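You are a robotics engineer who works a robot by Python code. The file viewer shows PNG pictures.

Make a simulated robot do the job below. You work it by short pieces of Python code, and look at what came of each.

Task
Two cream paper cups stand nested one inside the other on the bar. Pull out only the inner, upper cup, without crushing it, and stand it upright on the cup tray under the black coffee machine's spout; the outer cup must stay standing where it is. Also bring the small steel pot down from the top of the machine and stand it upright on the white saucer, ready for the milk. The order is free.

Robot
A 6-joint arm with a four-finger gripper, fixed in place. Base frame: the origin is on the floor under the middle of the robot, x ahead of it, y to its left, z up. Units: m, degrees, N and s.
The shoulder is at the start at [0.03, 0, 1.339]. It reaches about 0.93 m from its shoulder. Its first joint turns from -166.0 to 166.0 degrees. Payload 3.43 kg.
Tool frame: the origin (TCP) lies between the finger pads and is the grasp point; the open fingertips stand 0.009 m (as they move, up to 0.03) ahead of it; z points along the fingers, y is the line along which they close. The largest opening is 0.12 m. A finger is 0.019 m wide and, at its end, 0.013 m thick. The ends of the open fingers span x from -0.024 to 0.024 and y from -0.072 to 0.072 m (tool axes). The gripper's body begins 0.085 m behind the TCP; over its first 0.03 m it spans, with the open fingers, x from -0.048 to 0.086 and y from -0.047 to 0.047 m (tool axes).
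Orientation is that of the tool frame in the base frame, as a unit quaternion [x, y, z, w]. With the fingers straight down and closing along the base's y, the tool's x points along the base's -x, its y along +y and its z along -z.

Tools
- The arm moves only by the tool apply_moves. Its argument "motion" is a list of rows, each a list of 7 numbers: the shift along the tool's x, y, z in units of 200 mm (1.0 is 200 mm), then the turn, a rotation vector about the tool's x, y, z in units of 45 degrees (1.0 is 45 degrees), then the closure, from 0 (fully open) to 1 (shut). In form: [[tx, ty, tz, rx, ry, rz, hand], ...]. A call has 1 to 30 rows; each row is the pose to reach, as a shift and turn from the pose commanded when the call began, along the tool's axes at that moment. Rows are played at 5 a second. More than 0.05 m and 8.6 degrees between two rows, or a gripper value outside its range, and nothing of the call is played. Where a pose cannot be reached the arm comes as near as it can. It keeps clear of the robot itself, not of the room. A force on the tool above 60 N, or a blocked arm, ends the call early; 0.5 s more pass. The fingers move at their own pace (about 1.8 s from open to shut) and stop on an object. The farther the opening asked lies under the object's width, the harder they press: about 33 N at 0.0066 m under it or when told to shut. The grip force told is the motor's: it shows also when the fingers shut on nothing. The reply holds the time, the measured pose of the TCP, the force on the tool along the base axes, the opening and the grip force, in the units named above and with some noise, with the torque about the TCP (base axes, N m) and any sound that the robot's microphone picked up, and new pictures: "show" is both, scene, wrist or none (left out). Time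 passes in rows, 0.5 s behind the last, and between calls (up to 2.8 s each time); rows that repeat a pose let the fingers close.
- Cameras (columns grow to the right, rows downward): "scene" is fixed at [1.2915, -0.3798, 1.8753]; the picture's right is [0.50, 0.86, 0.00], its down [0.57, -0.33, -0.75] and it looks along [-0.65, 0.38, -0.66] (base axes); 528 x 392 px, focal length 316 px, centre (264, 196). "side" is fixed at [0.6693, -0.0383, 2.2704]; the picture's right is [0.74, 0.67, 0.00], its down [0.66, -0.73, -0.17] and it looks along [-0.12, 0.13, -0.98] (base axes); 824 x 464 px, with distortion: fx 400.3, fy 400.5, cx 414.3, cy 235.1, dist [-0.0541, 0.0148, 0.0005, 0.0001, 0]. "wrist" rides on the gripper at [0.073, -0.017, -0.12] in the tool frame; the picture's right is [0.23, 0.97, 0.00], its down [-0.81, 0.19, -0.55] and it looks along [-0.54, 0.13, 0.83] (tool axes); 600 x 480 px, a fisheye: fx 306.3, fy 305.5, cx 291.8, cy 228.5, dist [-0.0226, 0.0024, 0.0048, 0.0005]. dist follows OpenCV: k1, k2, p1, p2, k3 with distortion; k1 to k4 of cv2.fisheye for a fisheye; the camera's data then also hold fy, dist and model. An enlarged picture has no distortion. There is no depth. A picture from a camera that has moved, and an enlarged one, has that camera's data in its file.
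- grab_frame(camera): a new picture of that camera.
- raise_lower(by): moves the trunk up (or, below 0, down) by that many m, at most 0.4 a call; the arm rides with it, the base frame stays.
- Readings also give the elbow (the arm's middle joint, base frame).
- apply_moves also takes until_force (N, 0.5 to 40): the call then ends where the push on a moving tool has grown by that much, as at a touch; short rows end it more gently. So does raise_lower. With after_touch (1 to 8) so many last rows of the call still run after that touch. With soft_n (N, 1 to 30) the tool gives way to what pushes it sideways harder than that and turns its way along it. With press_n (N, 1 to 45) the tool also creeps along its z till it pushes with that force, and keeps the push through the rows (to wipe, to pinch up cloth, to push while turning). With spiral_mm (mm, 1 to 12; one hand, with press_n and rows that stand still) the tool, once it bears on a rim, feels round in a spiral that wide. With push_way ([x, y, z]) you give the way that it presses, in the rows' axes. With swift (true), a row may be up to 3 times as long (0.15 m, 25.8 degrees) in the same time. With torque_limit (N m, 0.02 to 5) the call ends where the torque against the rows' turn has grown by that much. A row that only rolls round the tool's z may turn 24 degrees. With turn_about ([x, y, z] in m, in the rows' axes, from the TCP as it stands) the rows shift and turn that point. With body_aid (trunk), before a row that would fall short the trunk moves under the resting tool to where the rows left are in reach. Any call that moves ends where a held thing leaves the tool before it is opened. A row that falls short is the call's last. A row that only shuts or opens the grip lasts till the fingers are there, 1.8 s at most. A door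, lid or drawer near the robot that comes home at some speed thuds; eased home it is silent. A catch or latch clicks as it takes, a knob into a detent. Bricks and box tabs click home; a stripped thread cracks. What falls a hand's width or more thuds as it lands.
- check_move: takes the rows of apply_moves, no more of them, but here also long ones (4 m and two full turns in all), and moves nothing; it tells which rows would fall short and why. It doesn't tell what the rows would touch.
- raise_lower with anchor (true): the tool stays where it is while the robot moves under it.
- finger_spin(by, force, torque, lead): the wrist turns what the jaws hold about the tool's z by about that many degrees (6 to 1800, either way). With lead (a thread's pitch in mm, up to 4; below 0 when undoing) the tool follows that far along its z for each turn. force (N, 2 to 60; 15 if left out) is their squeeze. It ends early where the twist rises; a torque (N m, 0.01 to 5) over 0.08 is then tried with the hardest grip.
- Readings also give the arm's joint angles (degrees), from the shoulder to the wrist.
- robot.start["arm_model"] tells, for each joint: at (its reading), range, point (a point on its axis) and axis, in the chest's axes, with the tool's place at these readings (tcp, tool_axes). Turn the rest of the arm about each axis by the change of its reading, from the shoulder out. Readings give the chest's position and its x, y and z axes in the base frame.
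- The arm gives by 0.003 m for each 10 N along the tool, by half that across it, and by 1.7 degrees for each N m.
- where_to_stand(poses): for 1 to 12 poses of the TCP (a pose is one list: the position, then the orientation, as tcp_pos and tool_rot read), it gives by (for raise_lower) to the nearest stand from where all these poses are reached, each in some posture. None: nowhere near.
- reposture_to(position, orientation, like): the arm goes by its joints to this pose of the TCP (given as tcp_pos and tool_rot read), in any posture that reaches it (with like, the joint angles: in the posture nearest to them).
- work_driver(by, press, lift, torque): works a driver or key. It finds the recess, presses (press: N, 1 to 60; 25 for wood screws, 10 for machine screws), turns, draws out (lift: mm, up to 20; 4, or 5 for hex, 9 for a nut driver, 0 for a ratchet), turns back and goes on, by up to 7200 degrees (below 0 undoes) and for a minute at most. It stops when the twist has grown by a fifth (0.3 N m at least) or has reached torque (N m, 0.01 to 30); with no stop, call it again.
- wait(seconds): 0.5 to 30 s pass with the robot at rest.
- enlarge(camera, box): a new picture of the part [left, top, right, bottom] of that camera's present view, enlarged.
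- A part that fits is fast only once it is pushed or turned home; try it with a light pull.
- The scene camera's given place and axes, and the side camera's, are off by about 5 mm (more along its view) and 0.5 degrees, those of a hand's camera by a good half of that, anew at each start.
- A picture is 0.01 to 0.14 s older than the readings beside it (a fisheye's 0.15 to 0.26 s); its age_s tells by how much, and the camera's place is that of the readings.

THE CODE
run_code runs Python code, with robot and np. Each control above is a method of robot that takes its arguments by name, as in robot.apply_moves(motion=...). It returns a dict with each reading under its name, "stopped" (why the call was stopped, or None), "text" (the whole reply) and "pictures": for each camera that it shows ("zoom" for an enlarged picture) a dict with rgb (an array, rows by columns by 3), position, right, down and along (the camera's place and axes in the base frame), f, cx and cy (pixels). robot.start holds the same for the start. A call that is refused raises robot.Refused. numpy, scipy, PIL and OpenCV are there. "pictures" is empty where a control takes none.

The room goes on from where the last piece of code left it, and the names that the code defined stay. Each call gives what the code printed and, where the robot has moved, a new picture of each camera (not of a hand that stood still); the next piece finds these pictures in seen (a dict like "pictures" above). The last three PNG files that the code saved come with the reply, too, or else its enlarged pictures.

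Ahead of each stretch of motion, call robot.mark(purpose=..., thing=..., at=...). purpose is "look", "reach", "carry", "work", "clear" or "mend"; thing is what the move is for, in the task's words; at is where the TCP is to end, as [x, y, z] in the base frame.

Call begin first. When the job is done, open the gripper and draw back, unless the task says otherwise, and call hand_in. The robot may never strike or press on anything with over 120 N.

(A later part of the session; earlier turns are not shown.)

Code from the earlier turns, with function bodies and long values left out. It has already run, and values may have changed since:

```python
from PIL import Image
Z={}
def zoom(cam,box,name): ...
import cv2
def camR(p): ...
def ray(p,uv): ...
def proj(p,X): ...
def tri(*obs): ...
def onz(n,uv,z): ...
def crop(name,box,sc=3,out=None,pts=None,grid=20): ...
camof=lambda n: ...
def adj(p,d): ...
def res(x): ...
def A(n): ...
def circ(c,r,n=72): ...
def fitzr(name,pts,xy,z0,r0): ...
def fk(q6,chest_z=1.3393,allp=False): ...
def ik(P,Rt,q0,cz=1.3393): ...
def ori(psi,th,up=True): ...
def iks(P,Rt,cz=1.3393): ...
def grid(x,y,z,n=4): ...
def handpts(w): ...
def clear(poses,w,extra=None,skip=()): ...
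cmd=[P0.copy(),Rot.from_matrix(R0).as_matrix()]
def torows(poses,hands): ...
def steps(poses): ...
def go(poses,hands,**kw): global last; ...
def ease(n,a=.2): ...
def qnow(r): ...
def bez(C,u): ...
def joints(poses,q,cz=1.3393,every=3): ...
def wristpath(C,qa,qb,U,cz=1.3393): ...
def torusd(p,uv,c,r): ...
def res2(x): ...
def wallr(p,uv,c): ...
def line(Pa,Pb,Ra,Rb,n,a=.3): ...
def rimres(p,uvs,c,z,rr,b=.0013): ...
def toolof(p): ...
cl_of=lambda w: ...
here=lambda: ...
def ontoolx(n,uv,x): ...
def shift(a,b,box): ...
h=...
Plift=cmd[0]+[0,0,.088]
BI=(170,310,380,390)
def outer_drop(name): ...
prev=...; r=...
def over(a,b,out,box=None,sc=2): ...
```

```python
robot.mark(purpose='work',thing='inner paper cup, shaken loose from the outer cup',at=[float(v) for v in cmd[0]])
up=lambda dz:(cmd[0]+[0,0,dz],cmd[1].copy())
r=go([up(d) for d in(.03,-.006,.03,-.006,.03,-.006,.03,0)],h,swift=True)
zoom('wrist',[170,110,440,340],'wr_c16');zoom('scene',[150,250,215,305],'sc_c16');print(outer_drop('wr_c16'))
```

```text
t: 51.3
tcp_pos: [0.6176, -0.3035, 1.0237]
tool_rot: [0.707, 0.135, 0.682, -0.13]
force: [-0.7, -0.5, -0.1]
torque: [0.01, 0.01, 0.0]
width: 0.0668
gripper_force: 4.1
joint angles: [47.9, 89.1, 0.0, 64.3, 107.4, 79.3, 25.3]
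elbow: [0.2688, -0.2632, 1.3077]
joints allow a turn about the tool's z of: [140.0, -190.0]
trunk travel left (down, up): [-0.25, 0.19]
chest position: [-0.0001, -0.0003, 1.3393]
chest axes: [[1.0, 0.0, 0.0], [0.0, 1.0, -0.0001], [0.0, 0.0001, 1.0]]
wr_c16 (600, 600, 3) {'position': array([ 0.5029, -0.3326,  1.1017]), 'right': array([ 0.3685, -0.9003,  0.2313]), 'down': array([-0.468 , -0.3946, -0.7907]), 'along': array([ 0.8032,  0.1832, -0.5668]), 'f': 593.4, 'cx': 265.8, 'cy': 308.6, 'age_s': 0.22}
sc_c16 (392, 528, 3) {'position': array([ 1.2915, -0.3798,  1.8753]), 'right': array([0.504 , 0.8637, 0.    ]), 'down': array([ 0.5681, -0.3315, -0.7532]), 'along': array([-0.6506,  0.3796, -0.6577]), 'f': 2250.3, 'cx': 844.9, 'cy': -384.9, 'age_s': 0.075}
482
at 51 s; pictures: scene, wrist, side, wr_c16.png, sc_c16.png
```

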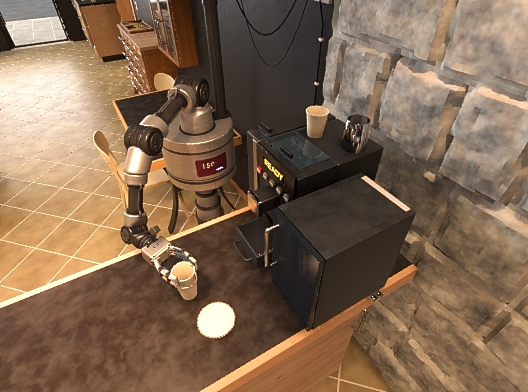

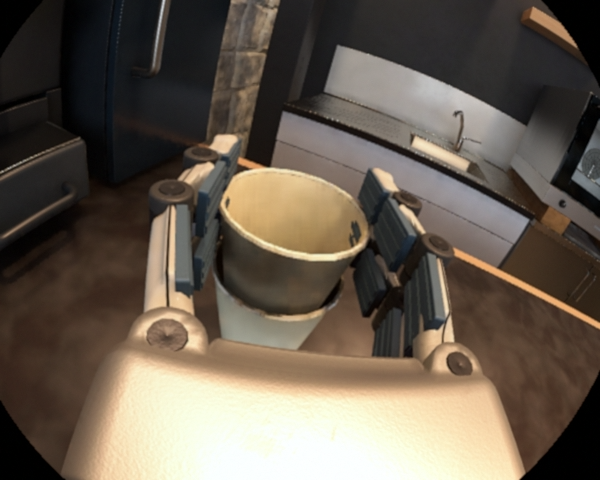

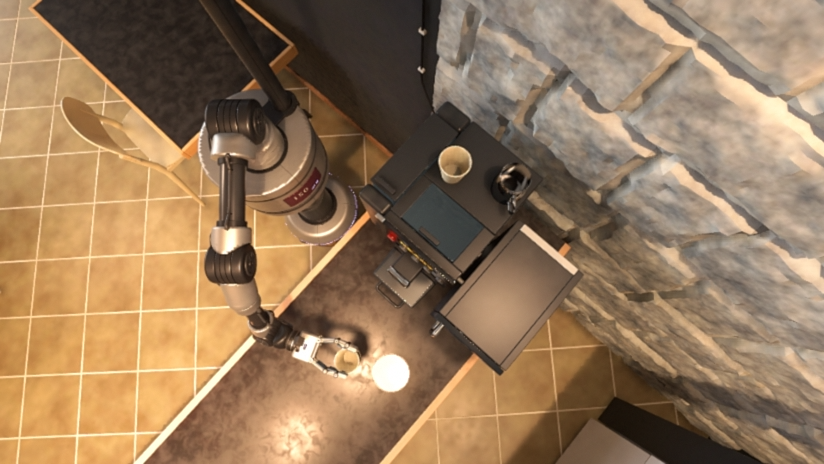

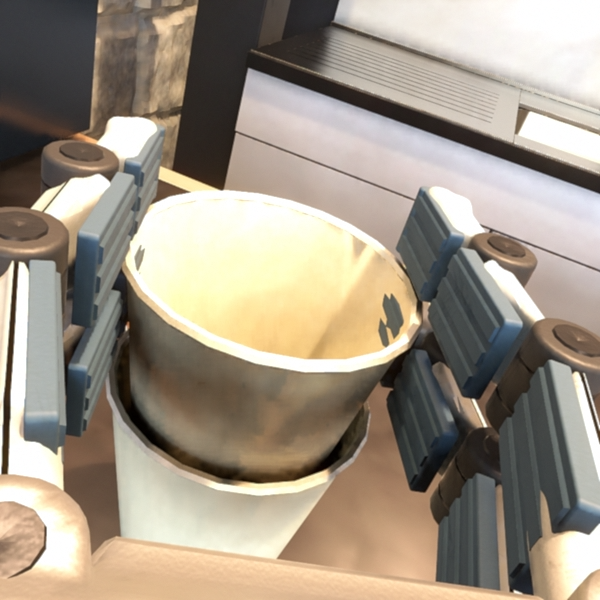

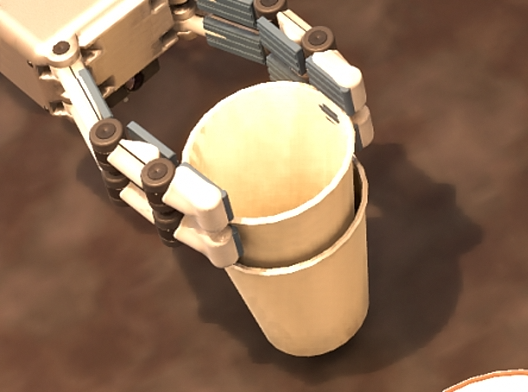

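```python
Phang=cmd[0].copy();Rg=cmd[1].copy()
tgt=Phang+[0,0,-.0175]
robot.mark(purpose='mend',thing='outer paper cup, set back on the bar',at=[float(v) for v in tgt])
ps=line(cmd[0],tgt,Rg,Rg,6,.5)
r=go(ps+[ps[-1]]*4,h)
zoom('wrist',[170,110,440,340],'wr_c17');zoom('scene',[150,250,215,305],'sc_c17');print(outer_drop('wr_c17'),shift('wr_c16','wr_c17',BI))
over('sc_c8','sc_c17','c.png',(170,60,400,390),3);
```

```text
t: 53.4
tcp_pos: [0.6176, -0.3036, 1.0075]
tool_rot: [0.706, 0.136, 0.682, -0.131]
force: [0.7, -0.1, 1.7]
mean force: [0.12, -0.31, 2.04]
torque: [-0.03, -0.05, -0.02]
width: 0.0664
gripper_force: 3.1
joint angles: [47.9, 92.0, 0.0, 61.0, 107.5, 79.2, 25.6]
elbow: [0.268, -0.2643, 1.29]
joints allow a turn about the tool's z of: [140.0, -190.0]
trunk travel left (down, up): [-0.25, 0.19]
chest position: [-0.0002, -0.0003, 1.3393]
chest axes: [[1.0, 0.0, 0.0001], [0.0, 1.0, -0.0001], [-0.0001, 0.0001, 1.0]]
wr_c17 (600, 600, 3) {'position': array([ 0.5028, -0.3329,  1.0848]), 'right': array([ 0.3675, -0.9008,  0.2314]), 'down': array([-0.4653, -0.3935, -0.7928]), 'along': array([ 0.8053,  0.1837, -0.5637]), 'f': 593.4, 'cx': 265.8, 'cy': 308.6, 'age_s': 0.23}
sc_c17 (392, 528, 3) {'position': array([ 1.2915, -0.3798,  1.8753]), 'right': array([0.504 , 0.8637, 0.    ]), 'down': array([ 0.5681, -0.3315, -0.7532]), 'along': array([-0.6506,  0.3796, -0.6577]), 'f': 2250.3, 'cx': 844.9, 'cy': -384.9, 'age_s': 0.051}
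482 [ 0.49 -2.1 ]
at 53 s; pictures: scene, wrist, side, wr_c17.png, sc_c17.png, c.png
```

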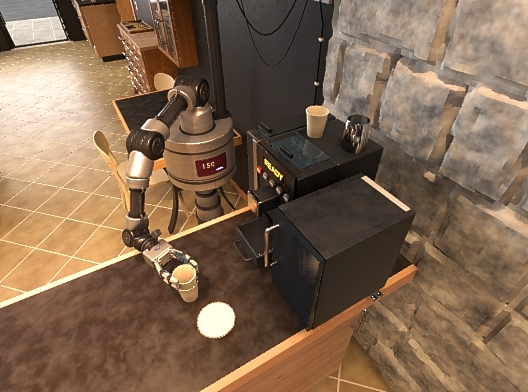

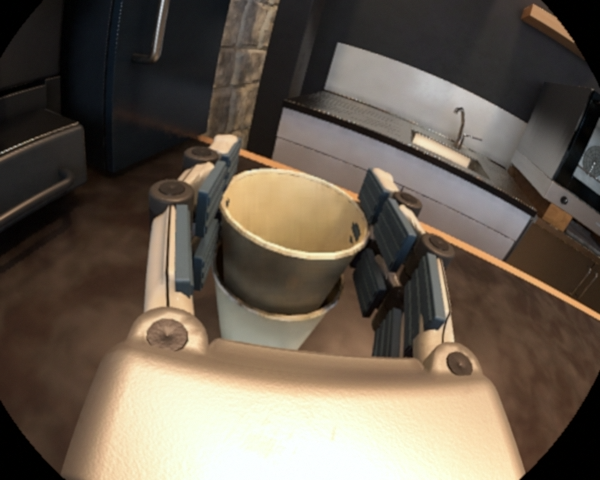

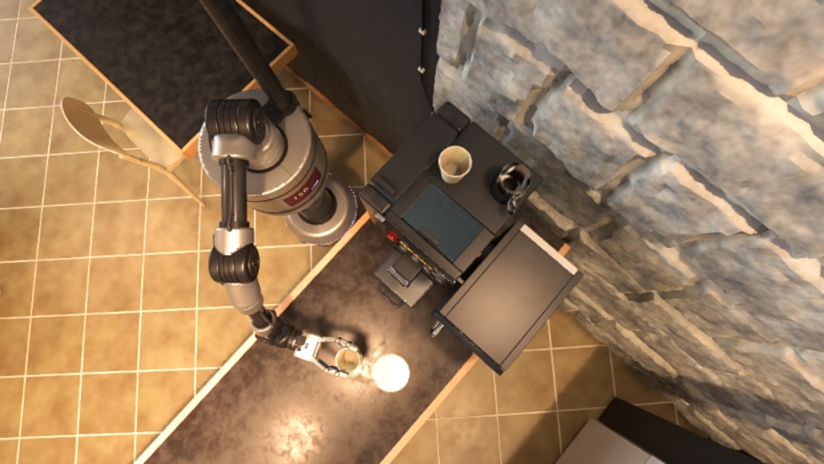

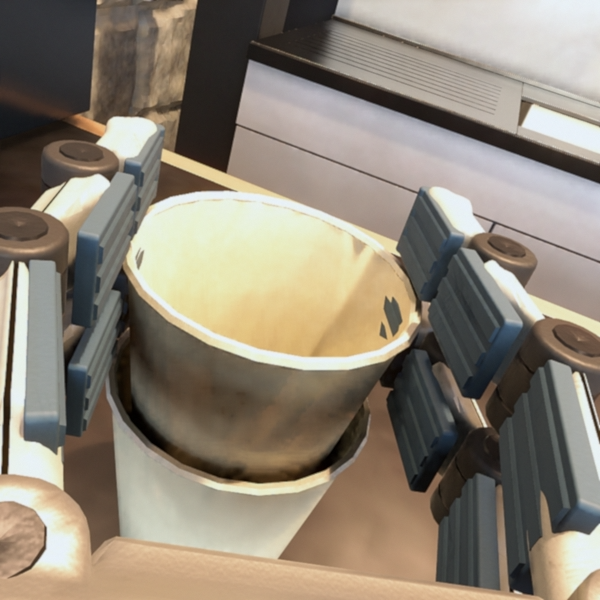

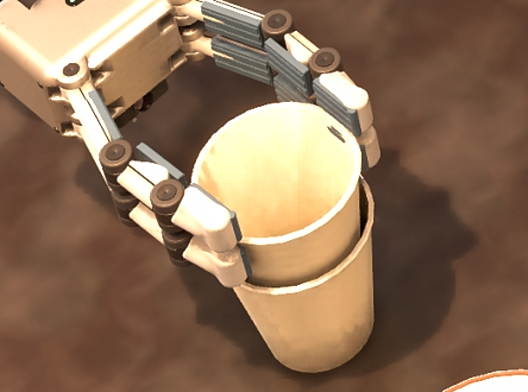

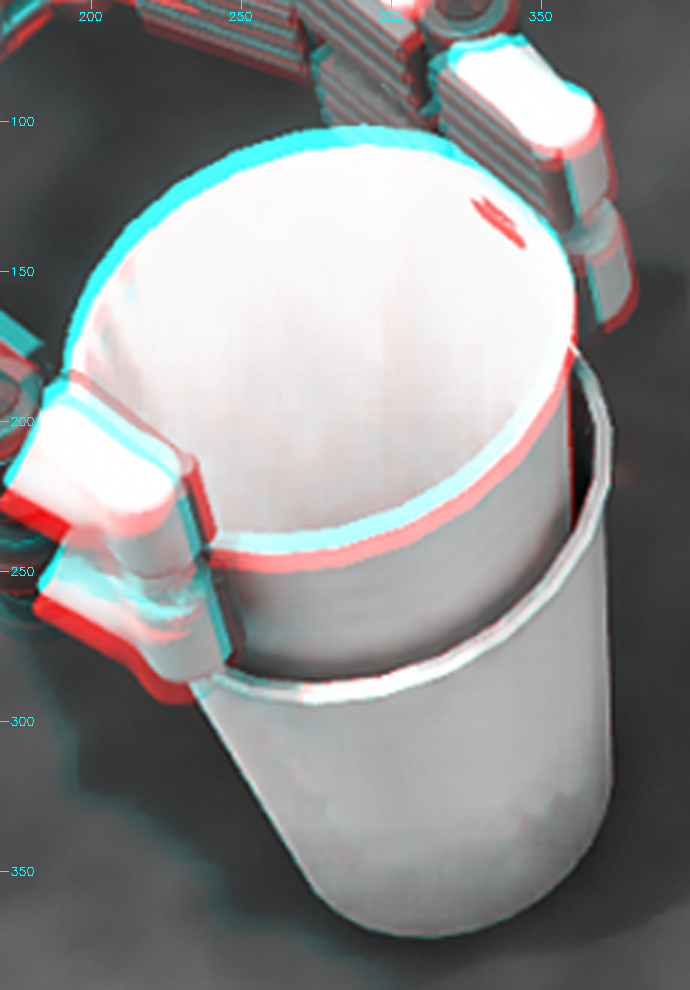

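```python
robot.mark(purpose='work',thing='inner paper cup, pulled out of the outer cup',at=[float(v) for v in Plift])
r=go(line(cmd[0],cmd[0]+[0,0,.012],Rg,Rg,4,.5),h)
zoom('wrist',[170,110,440,340],'wr_c18');zoom('scene',[150,250,215,305],'sc_c18');print(outer_drop('wr_c18'),shift('wr_c17','wr_c18',BI))
```

```text
t: 54.6
tcp_pos: [0.6173, -0.3033, 1.0192]
tool_rot: [0.707, 0.137, 0.682, -0.131]
force: [0.2, 0.4, -0.8]
torque: [-0.04, -0.03, 0.0]
width: 0.0667
gripper_force: 4.1
joint angles: [47.9, 89.7, 0.0, 63.8, 107.5, 79.2, 25.2]
elbow: [0.2669, -0.2644, 1.3025]
joints allow a turn about the tool's z of: [140.0, -190.0]
trunk travel left (down, up): [-0.25, 0.19]
chest position: [-0.0, -0.0004, 1.3393]
chest axes: [[1.0, 0.0, 0.0], [0.0, 1.0, 0.0], [0.0, 0.0, 1.0]]
wr_c18 (600, 600, 3) {'position': array([ 0.5031, -0.3311,  1.0972]), 'right': array([ 0.3686, -0.9006,  0.2304]), 'down': array([-0.4693, -0.3942, -0.7901]), 'along': array([ 0.8024,  0.1831, -0.568 ]), 'f': 593.4, 'cx': 265.8, 'cy': 308.6, 'age_s': 0.21}
sc_c18 (392, 528, 3) {'position': array([ 1.2915, -0.3798,  1.8753]), 'right': array([0.504 , 0.8637, 0.    ]), 'down': array([ 0.5681, -0.3315, -0.7532]), 'along': array([-0.6506,  0.3796, -0.6577]), 'f': 2250.3, 'cx': 844.9, 'cy': -384.9, 'age_s': 0.064}
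482 [-0.22 -0.13]
at 55 s; pictures: scene, wrist, side, wr_c18.png, sc_c18.png
```

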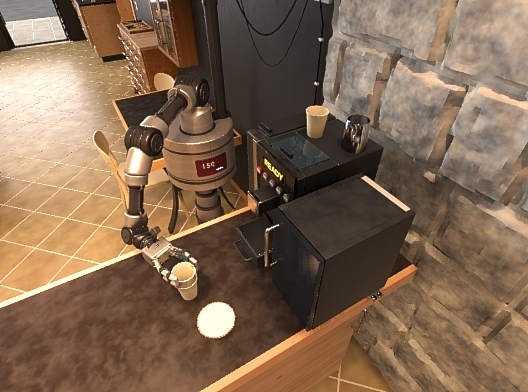

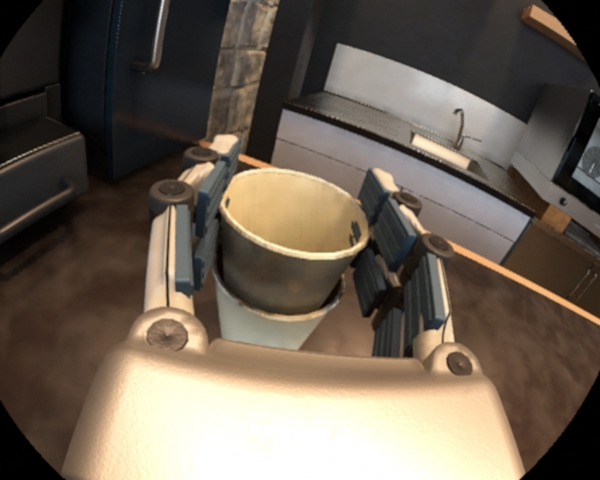

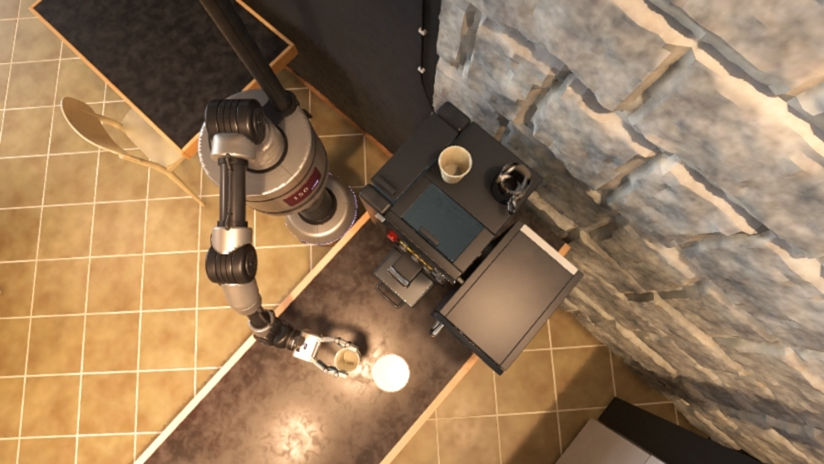

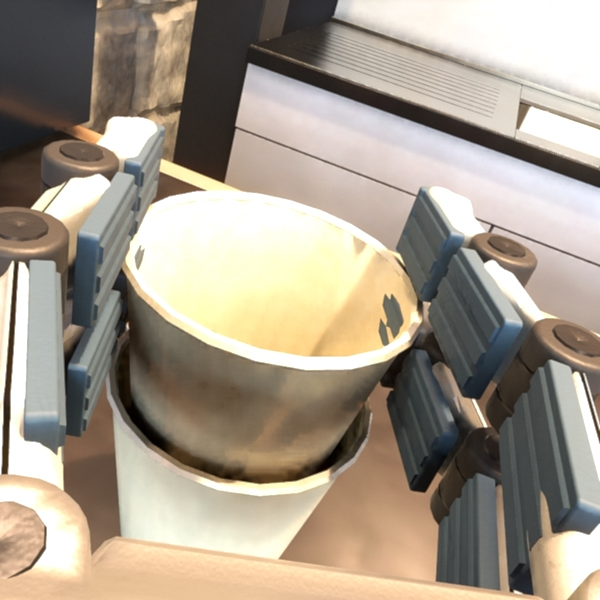

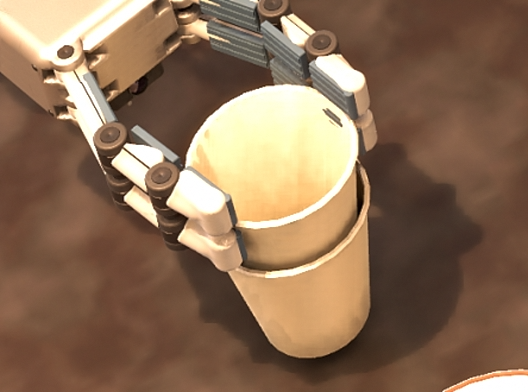

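```python
BO=(220,470,330,505)
for a,b in [('wr_c14','wr_c15'),('wr_c15','wr_c16'),('wr_c16','wr_c17'),('wr_c17','wr_c18')]: print(a,b,'inner',shift(a,b,BI),'inner far',shift(a,b,(230,200,380,260)),'outer',shift(a,b,BO))
prevn='wr_c18'
for i in range(3):
    r=robot.wait(seconds=5);n='wr_c19_%d'%i;Z[n]=robot.enlarge(camera='wrist',box=[170,110,440,340])['pictures']['zoom'];v=outer_drop(n)
    if abs(v-482)>8: print('dropped',v);break
    print(r['t'],v,r['mean force'],'inner',shift('wr_c18',n,BI),'outer',shift('wr_c18',n,BO))
over('wr_c16','wr_c18','a.png',(80,170,440,570),3);over('wr_c18',n,'b.png',(80,170,440,570),3);
```

```text
wr_c14 wr_c15 inner [-0.31  0.02] inner far [-0.02  0.02] outer [-1.74  3.5 ]
wr_c15 wr_c16 inner [-0.31  0.15] inner far [-0.02 -0.04] outer [-0.37  0.13]
wr_c16 wr_c17 inner [ 0.49 -2.1 ] inner far [-0.09 -0.6 ] outer [ 1.22 -0.37]
wr_c17 wr_c18 inner [-0.22 -0.13] inner far [-0.36  0.28] outer [0.92 0.27]
59.6 483 [0.11, 0.04, -0.15] inner [0.07 0.08] outer [-0.44  0.82]
64.6 483 [0.04, -0.02, -0.15] inner [0.05 0.09] outer [-0.7   0.94]
69.6 483 [0.04, 0.02, -0.06] inner [0.02 0.08] outer [-0.66  0.67]
at 70 s; pictures: scene, wrist, side, a.png, b.png
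```

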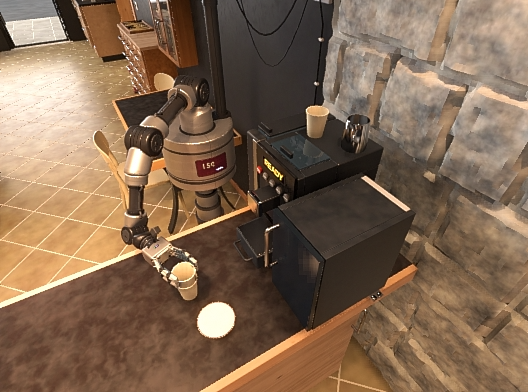

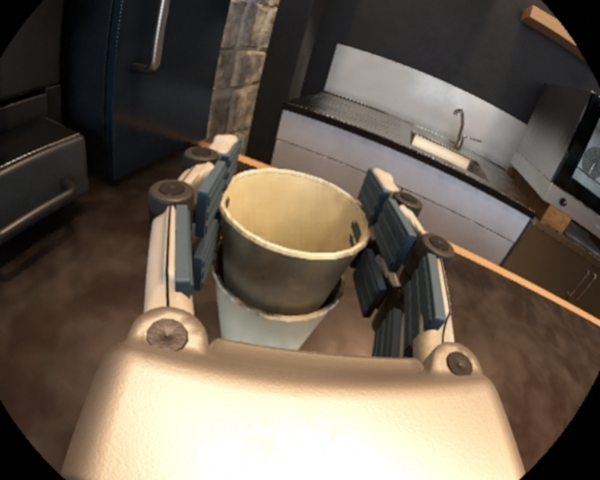

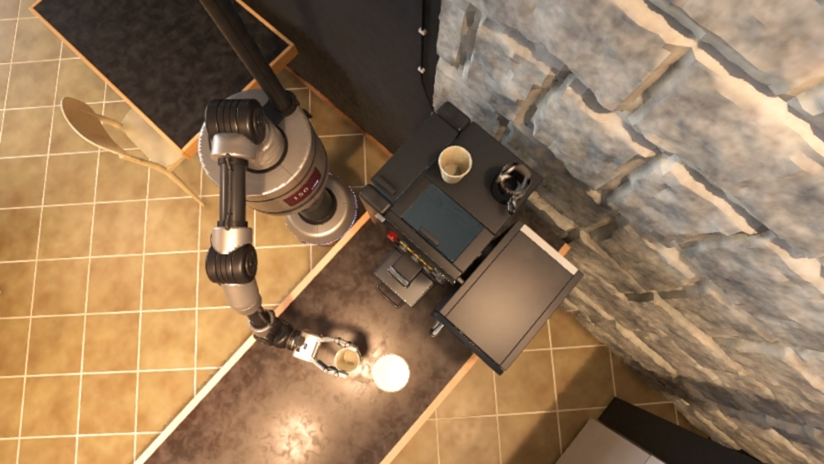

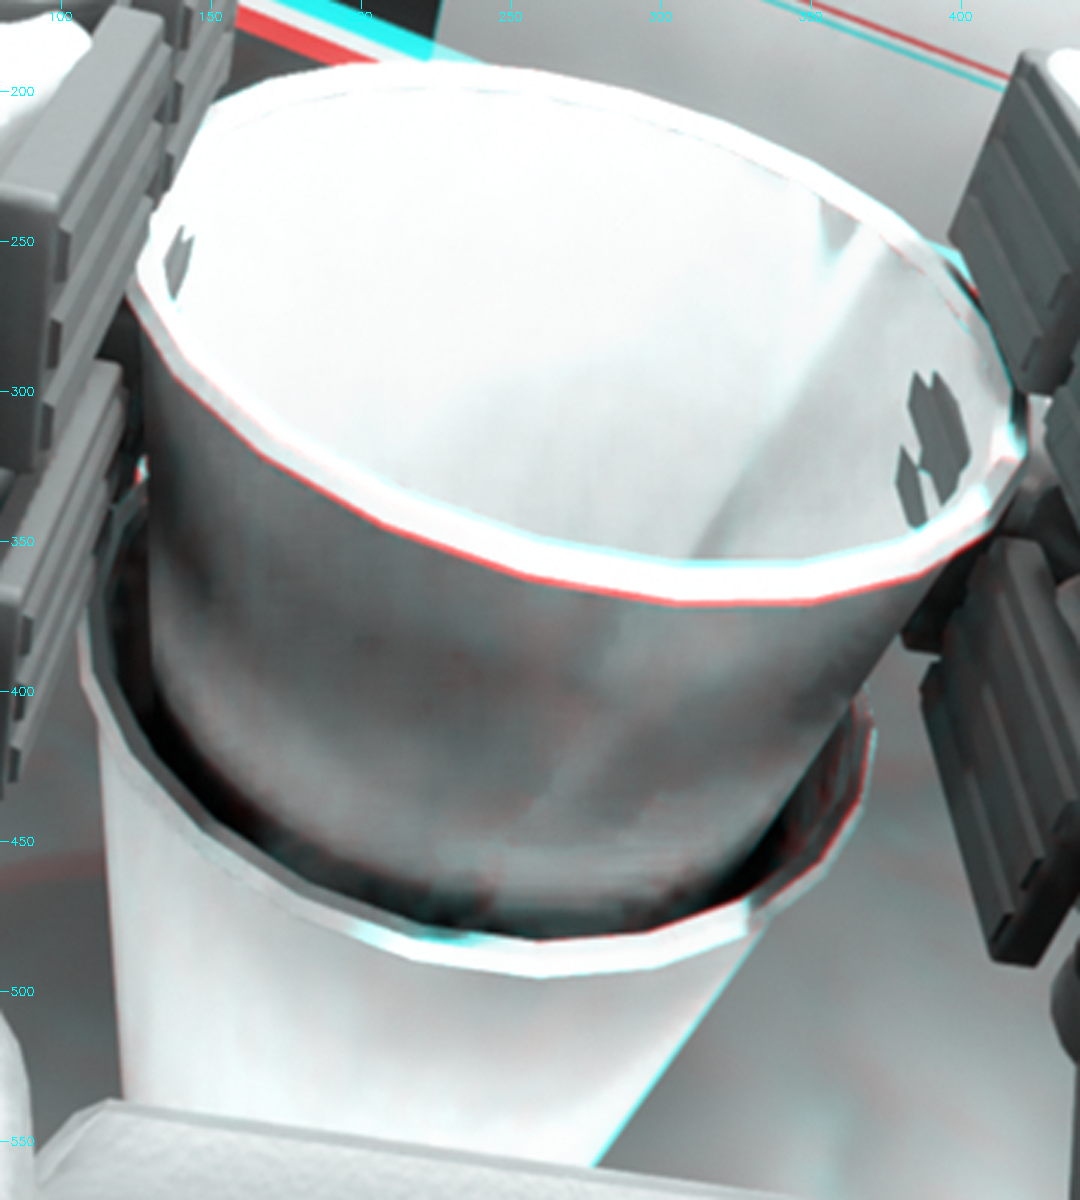

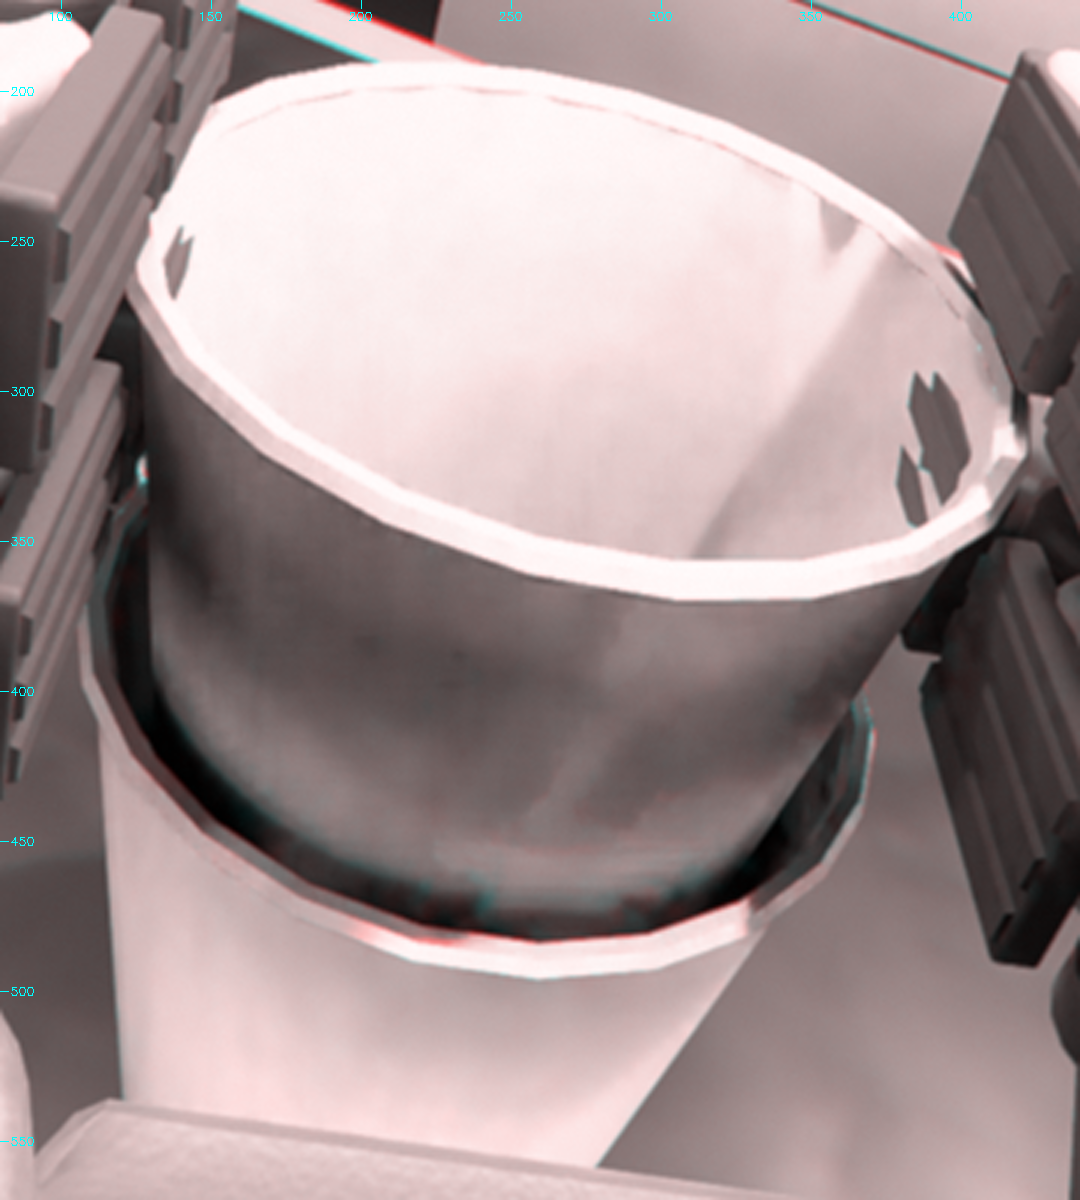

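```python
def fine(n):
    Z[n]=robot.enlarge(camera='wrist',box=[225,235,335,335])['pictures']['zoom'];return n
fine('wr_e0');Image.fromarray(Z['wr_e0']['rgb']).save('a.png')
def edge(n,cols,rows,sign):
    g=cv2.GaussianBlur(cv2.cvtColor(Z[n]['rgb'],cv2.COLOR_RGB2GRAY).astype(np.float32),(0,0),1.5);o=[]
    for c in range(*cols):
        d=sign*np.diff(g[rows[0]:rows[1],c]);k=int(np.clip(np.argmax(d),1,len(d)-2));o.append(rows[0]+k+.5*(d[k-1]-d[k+1])/(d[k-1]-2*d[k]+d[k+1]-1e-9))
    return round(float(np.median(o)),2)
print(edge('wr_e0',(290,350),(400,590),1),edge('wr_e0',(420,520),(100,250),-1))
for i in (1,2):
    r=robot.wait(seconds=8);n=fine('wr_e%d'%i);print(r['t'],r['mean force'],edge(n,(290,350),(400,590),1),edge(n,(420,520),(100,250),-1))
over('wr_e0',n,'b.png',None,1);
```

```text
452.68 151.9
77.6 [-0.02, 0.06, -0.16] 533.35 159.7
85.6 [0.03, -0.07, -0.11] 533.59 159.95
at 86 s; pictures: scene, wrist, side, a.png, b.png
```

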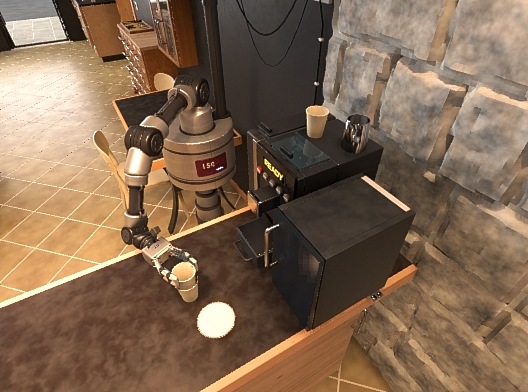

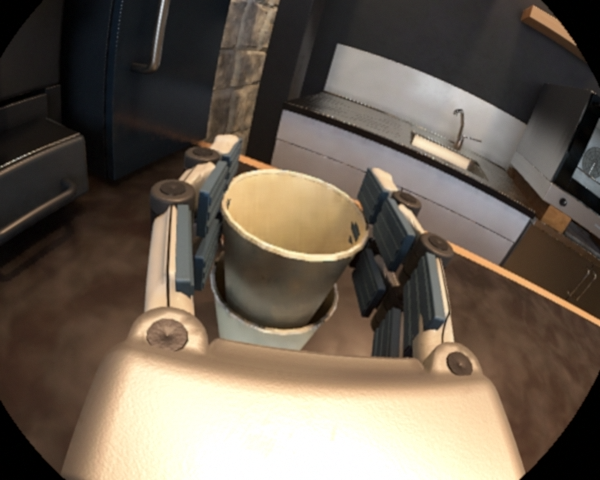

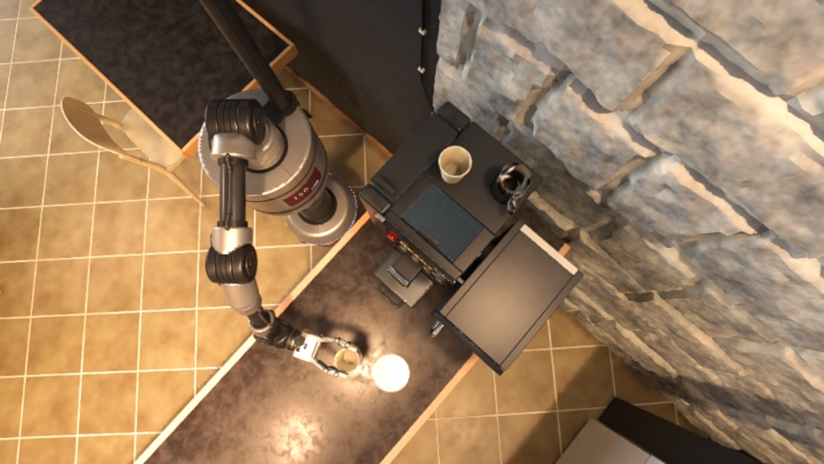

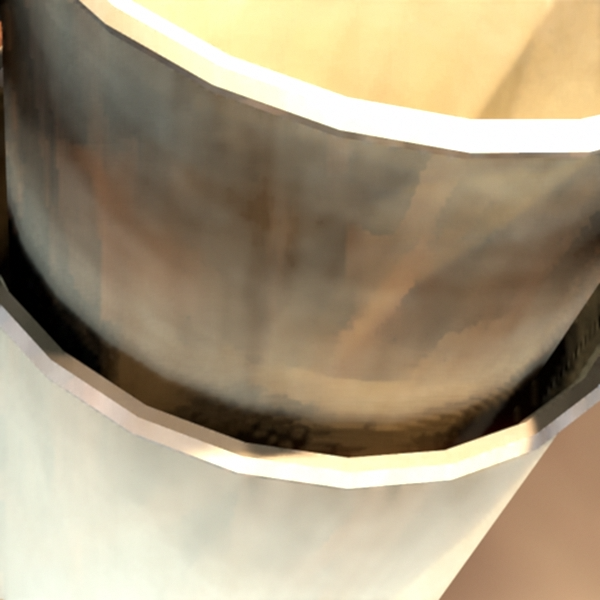

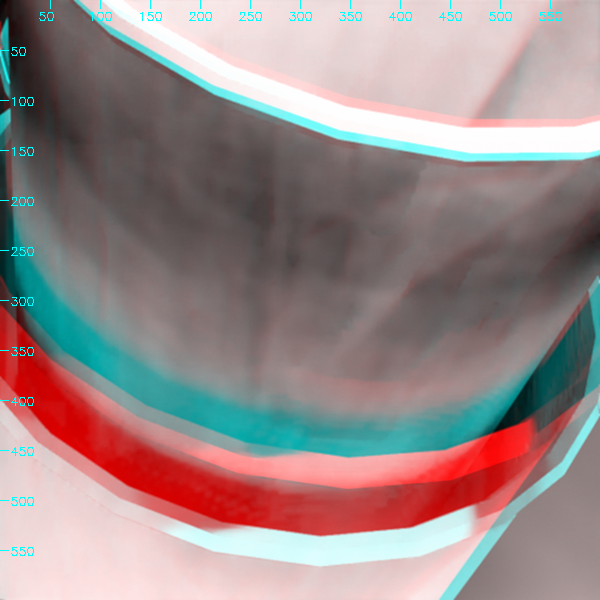

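```python
print(r['text'])
zoom('scene',[150,250,215,305],'sc_c20');over('sc_c8','sc_c20','sc_c20.png',(170,60,400,390),2)
def onx(p,uv,x):
    o,d=ray(p,uv);return o+d*(x-o[0])/d[0]
def ony(p,uv,y):
    o,d=ray(p,uv);return o+d*(y-o[1])/d[1]
p=A('wr_t1')
print('nozzle tip',onx(p,(243,253),.5833),'spout BL',onx(p,(143,178),.546),'BR',onx(p,(306,250),.621),'tray back',onz(p,(100,441),.9822),'panel',onx(p,(37,380),.49))
print('tray back side',onz(A('sd_tray'),(503,275),.9822),onz(A('sd_tray'),(322,120),.9822))
zoom('wrist',[170,110,440,340],'wr_c20');crop('wr_t1',(120,150,330,290),4,'a.png');
```

```text
t: 85.6
tcp_pos: [0.6173, -0.3033, 1.0192]
tool_rot: [0.707, 0.137, 0.682, -0.131]
force: [0.9, 0.7, 0.3]
mean force: [0.03, -0.07, -0.11]
torque: [0.0, -0.01, -0.04]
width: 0.0657
gripper_force: 1.1
joint angles: [47.9, 89.7, 0.0, 63.7, 107.5, 79.2, 25.2]
elbow: [0.2669, -0.2644, 1.3025]
trunk travel left (down, up): [-0.25, 0.19]
chest position: [-0.0, -0.0004, 1.3393]
chest axes: [[1.0, 0.0, 0.0], [0.0, 1.0, 0.0], [0.0, 0.0, 1.0]]
sc_c20 (392, 528, 3) {'position': array([ 1.2915, -0.3798,  1.8753]), 'right': array([0.504 , 0.8637, 0.    ]), 'down': array([ 0.5681, -0.3315, -0.7532]), 'along': array([-0.6506,  0.3796, -0.6577]), 'f': 2250.3, 'cx': 844.9, 'cy': -384.9, 'age_s': 0.1}
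nozzle tip [ 0.5833 -0.0141  1.104 ] spout BL [ 0.546  -0.0274  1.1169] BR [ 0.621  -0.0134  1.1193] tray back [0.4956 0.0391 0.9822] panel [0.49   0.0468 1.0123]
tray back side [0.6631 0.0548 0.9822] [0.5034 0.0516 0.9822]
wr_c20 (600, 600, 3) {'position': array([ 0.5032, -0.3312,  1.0971]), 'right': array([ 0.3689, -0.9005,  0.2304]), 'down': array([-0.4689, -0.3943, -0.7903]), 'along': array([ 0.8025,  0.1835, -0.5677]), 'f': 593.4, 'cx': 265.8, 'cy': 308.6, 'age_s': 0.213}
at 86 s; pictures: sc_c20.png, wr_c20.png, a.png
```

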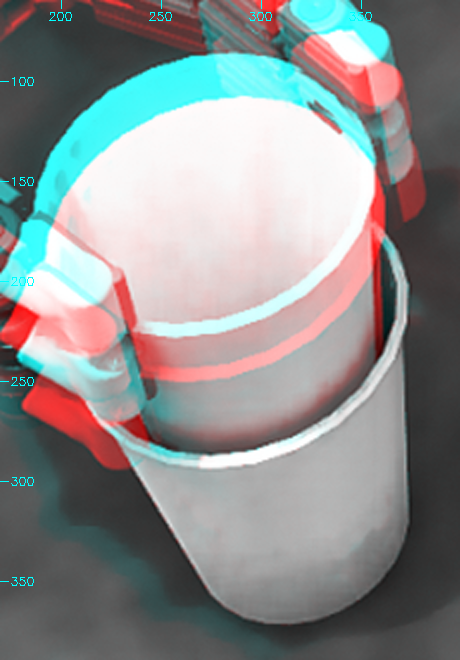

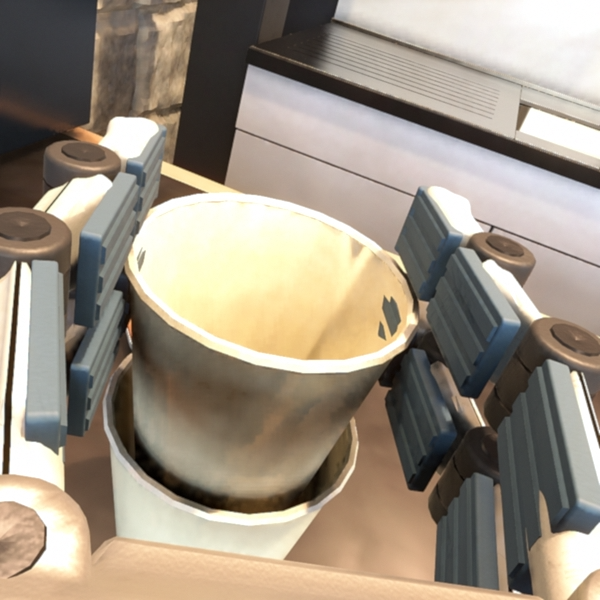

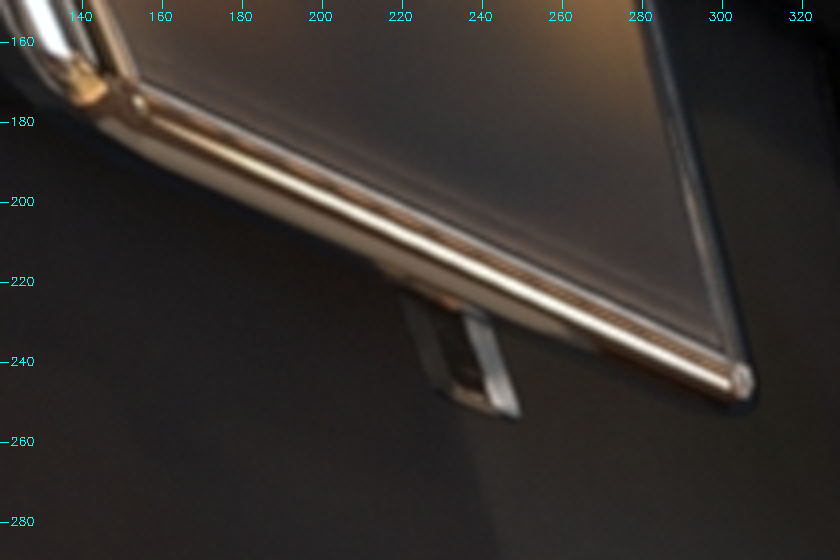

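```python
over('wr_c19_2','wr_c20','a.png',(80,170,440,570),3);over('sc_c18','sc_c20','b.png',(170,60,400,390),3)
zoom('side',[320,335,375,385],'sd_c20');
```

```text
sd_c20 (460, 824, 3) {'position': array([ 0.6693, -0.0383,  2.2704]), 'right': array([0.7439, 0.6683, 0.    ]), 'down': array([ 0.6582, -0.7326, -0.1734]), 'along': array([-0.1159,  0.129 , -0.9849]), 'f': 3603.6, 'cx': 1018.3, 'cy': -901.9, 'age_s': 0.1}
at 86 s; pictures: a.png, b.png, sd_c20.png
```

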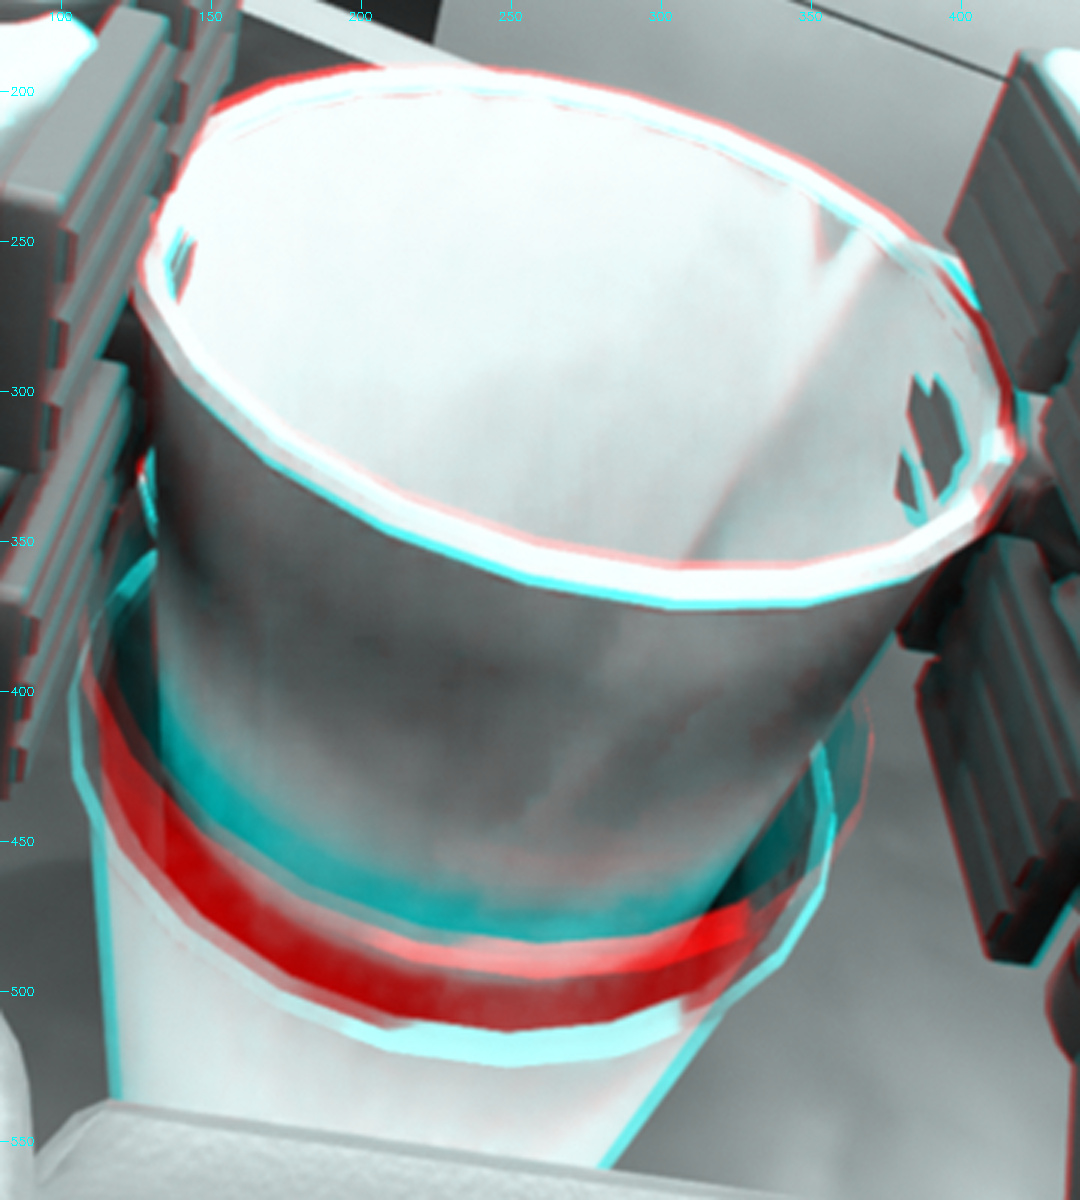

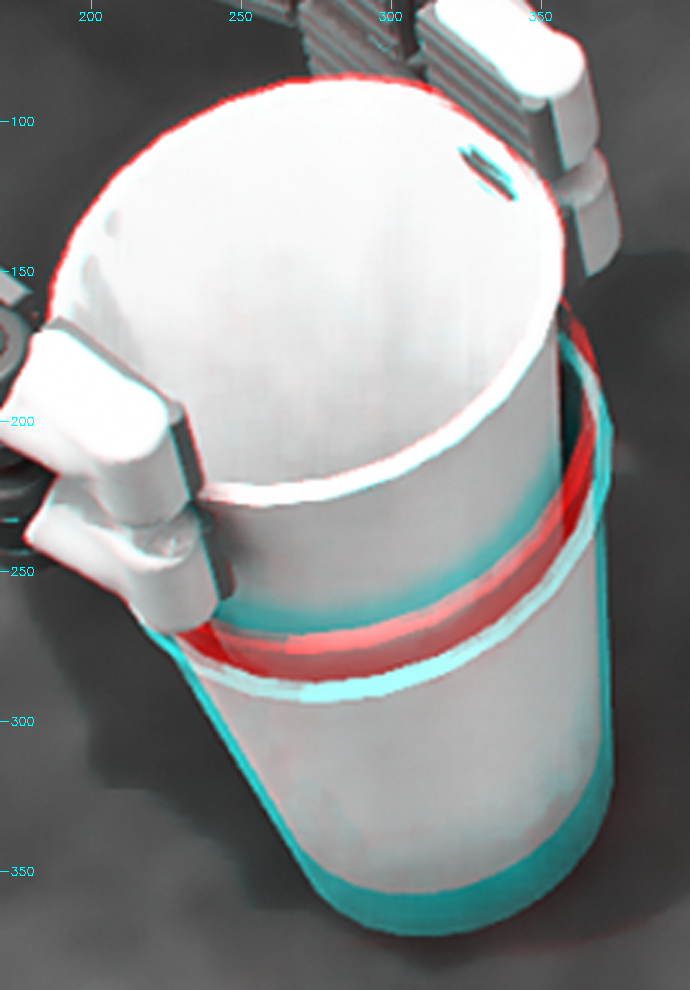

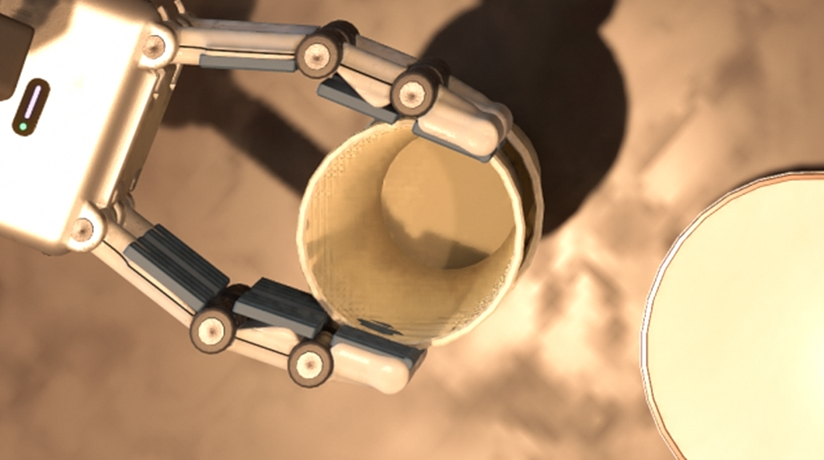

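```python
robot.mark(purpose='work',thing='inner paper cup, pulled out of the outer cup',at=[float(v) for v in Plift])
tgt=np.r_[cmd[0][:2],1.088]
r=go(line(cmd[0],tgt,Rg,Rg,8,.4),h)
zoom('wrist',[170,110,440,340],'wr_c21');zoom('scene',[135,230,225,310],'sc_c21');zoom('wrist',[0,30,150,220],'wr_t2');
```

```text
t: 87.5
tcp_pos: [0.6163, -0.306, 1.087]
tool_rot: [0.707, 0.136, 0.682, -0.132]
force: [-0.3, 0.6, 0.5]
torque: [0.0, -0.03, -0.03]
width: 0.0657
gripper_force: 1.2
joint angles: [48.1, 78.8, 0.0, 74.6, 107.3, 79.3, 25.3]
elbow: [0.2646, -0.2621, 1.3724]
joints allow a turn about the tool's z of: [140.0, -190.0]
trunk travel left (down, up): [-0.25, 0.19]
chest position: [-0.0001, -0.0005, 1.3393]
chest axes: [[1.0, 0.0, 0.0], [0.0, 1.0, 0.0], [0.0, 0.0, 1.0]]
wr_c21 (600, 600, 3) {'position': array([ 0.5008, -0.3344,  1.1645]), 'right': array([ 0.3684, -0.9005,  0.2309]), 'down': array([-0.4689, -0.3945, -0.7902]), 'along': array([ 0.8027,  0.1828, -0.5676]), 'f': 593.4, 'cx': 265.8, 'cy': 308.6, 'age_s': 0.206}
sc_c21 (392, 528, 3) {'position': array([ 1.2915, -0.3798,  1.8753]), 'right': array([0.504 , 0.8637, 0.    ]), 'down': array([ 0.5681, -0.3315, -0.7532]), 'along': array([-0.6506,  0.3796, -0.6577]), 'f': 1547.1, 'cx': 675.6, 'cy': -166.6, 'age_s': 0.061}
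wr_t2 (600, 600, 3) {'position': array([ 0.5008, -0.3344,  1.1645]), 'right': array([ 0.3684, -0.9005,  0.2309]), 'down': array([-0.4689, -0.3945, -0.7902]), 'along': array([ 0.8027,  0.1828, -0.5676]), 'f': 283.8, 'cx': 608.4, 'cy': 608.4, 'age_s': 0.206}
at 87 s; pictures: scene, wrist, side, wr_c21.png, sc_c21.png, wr_t2.png
```

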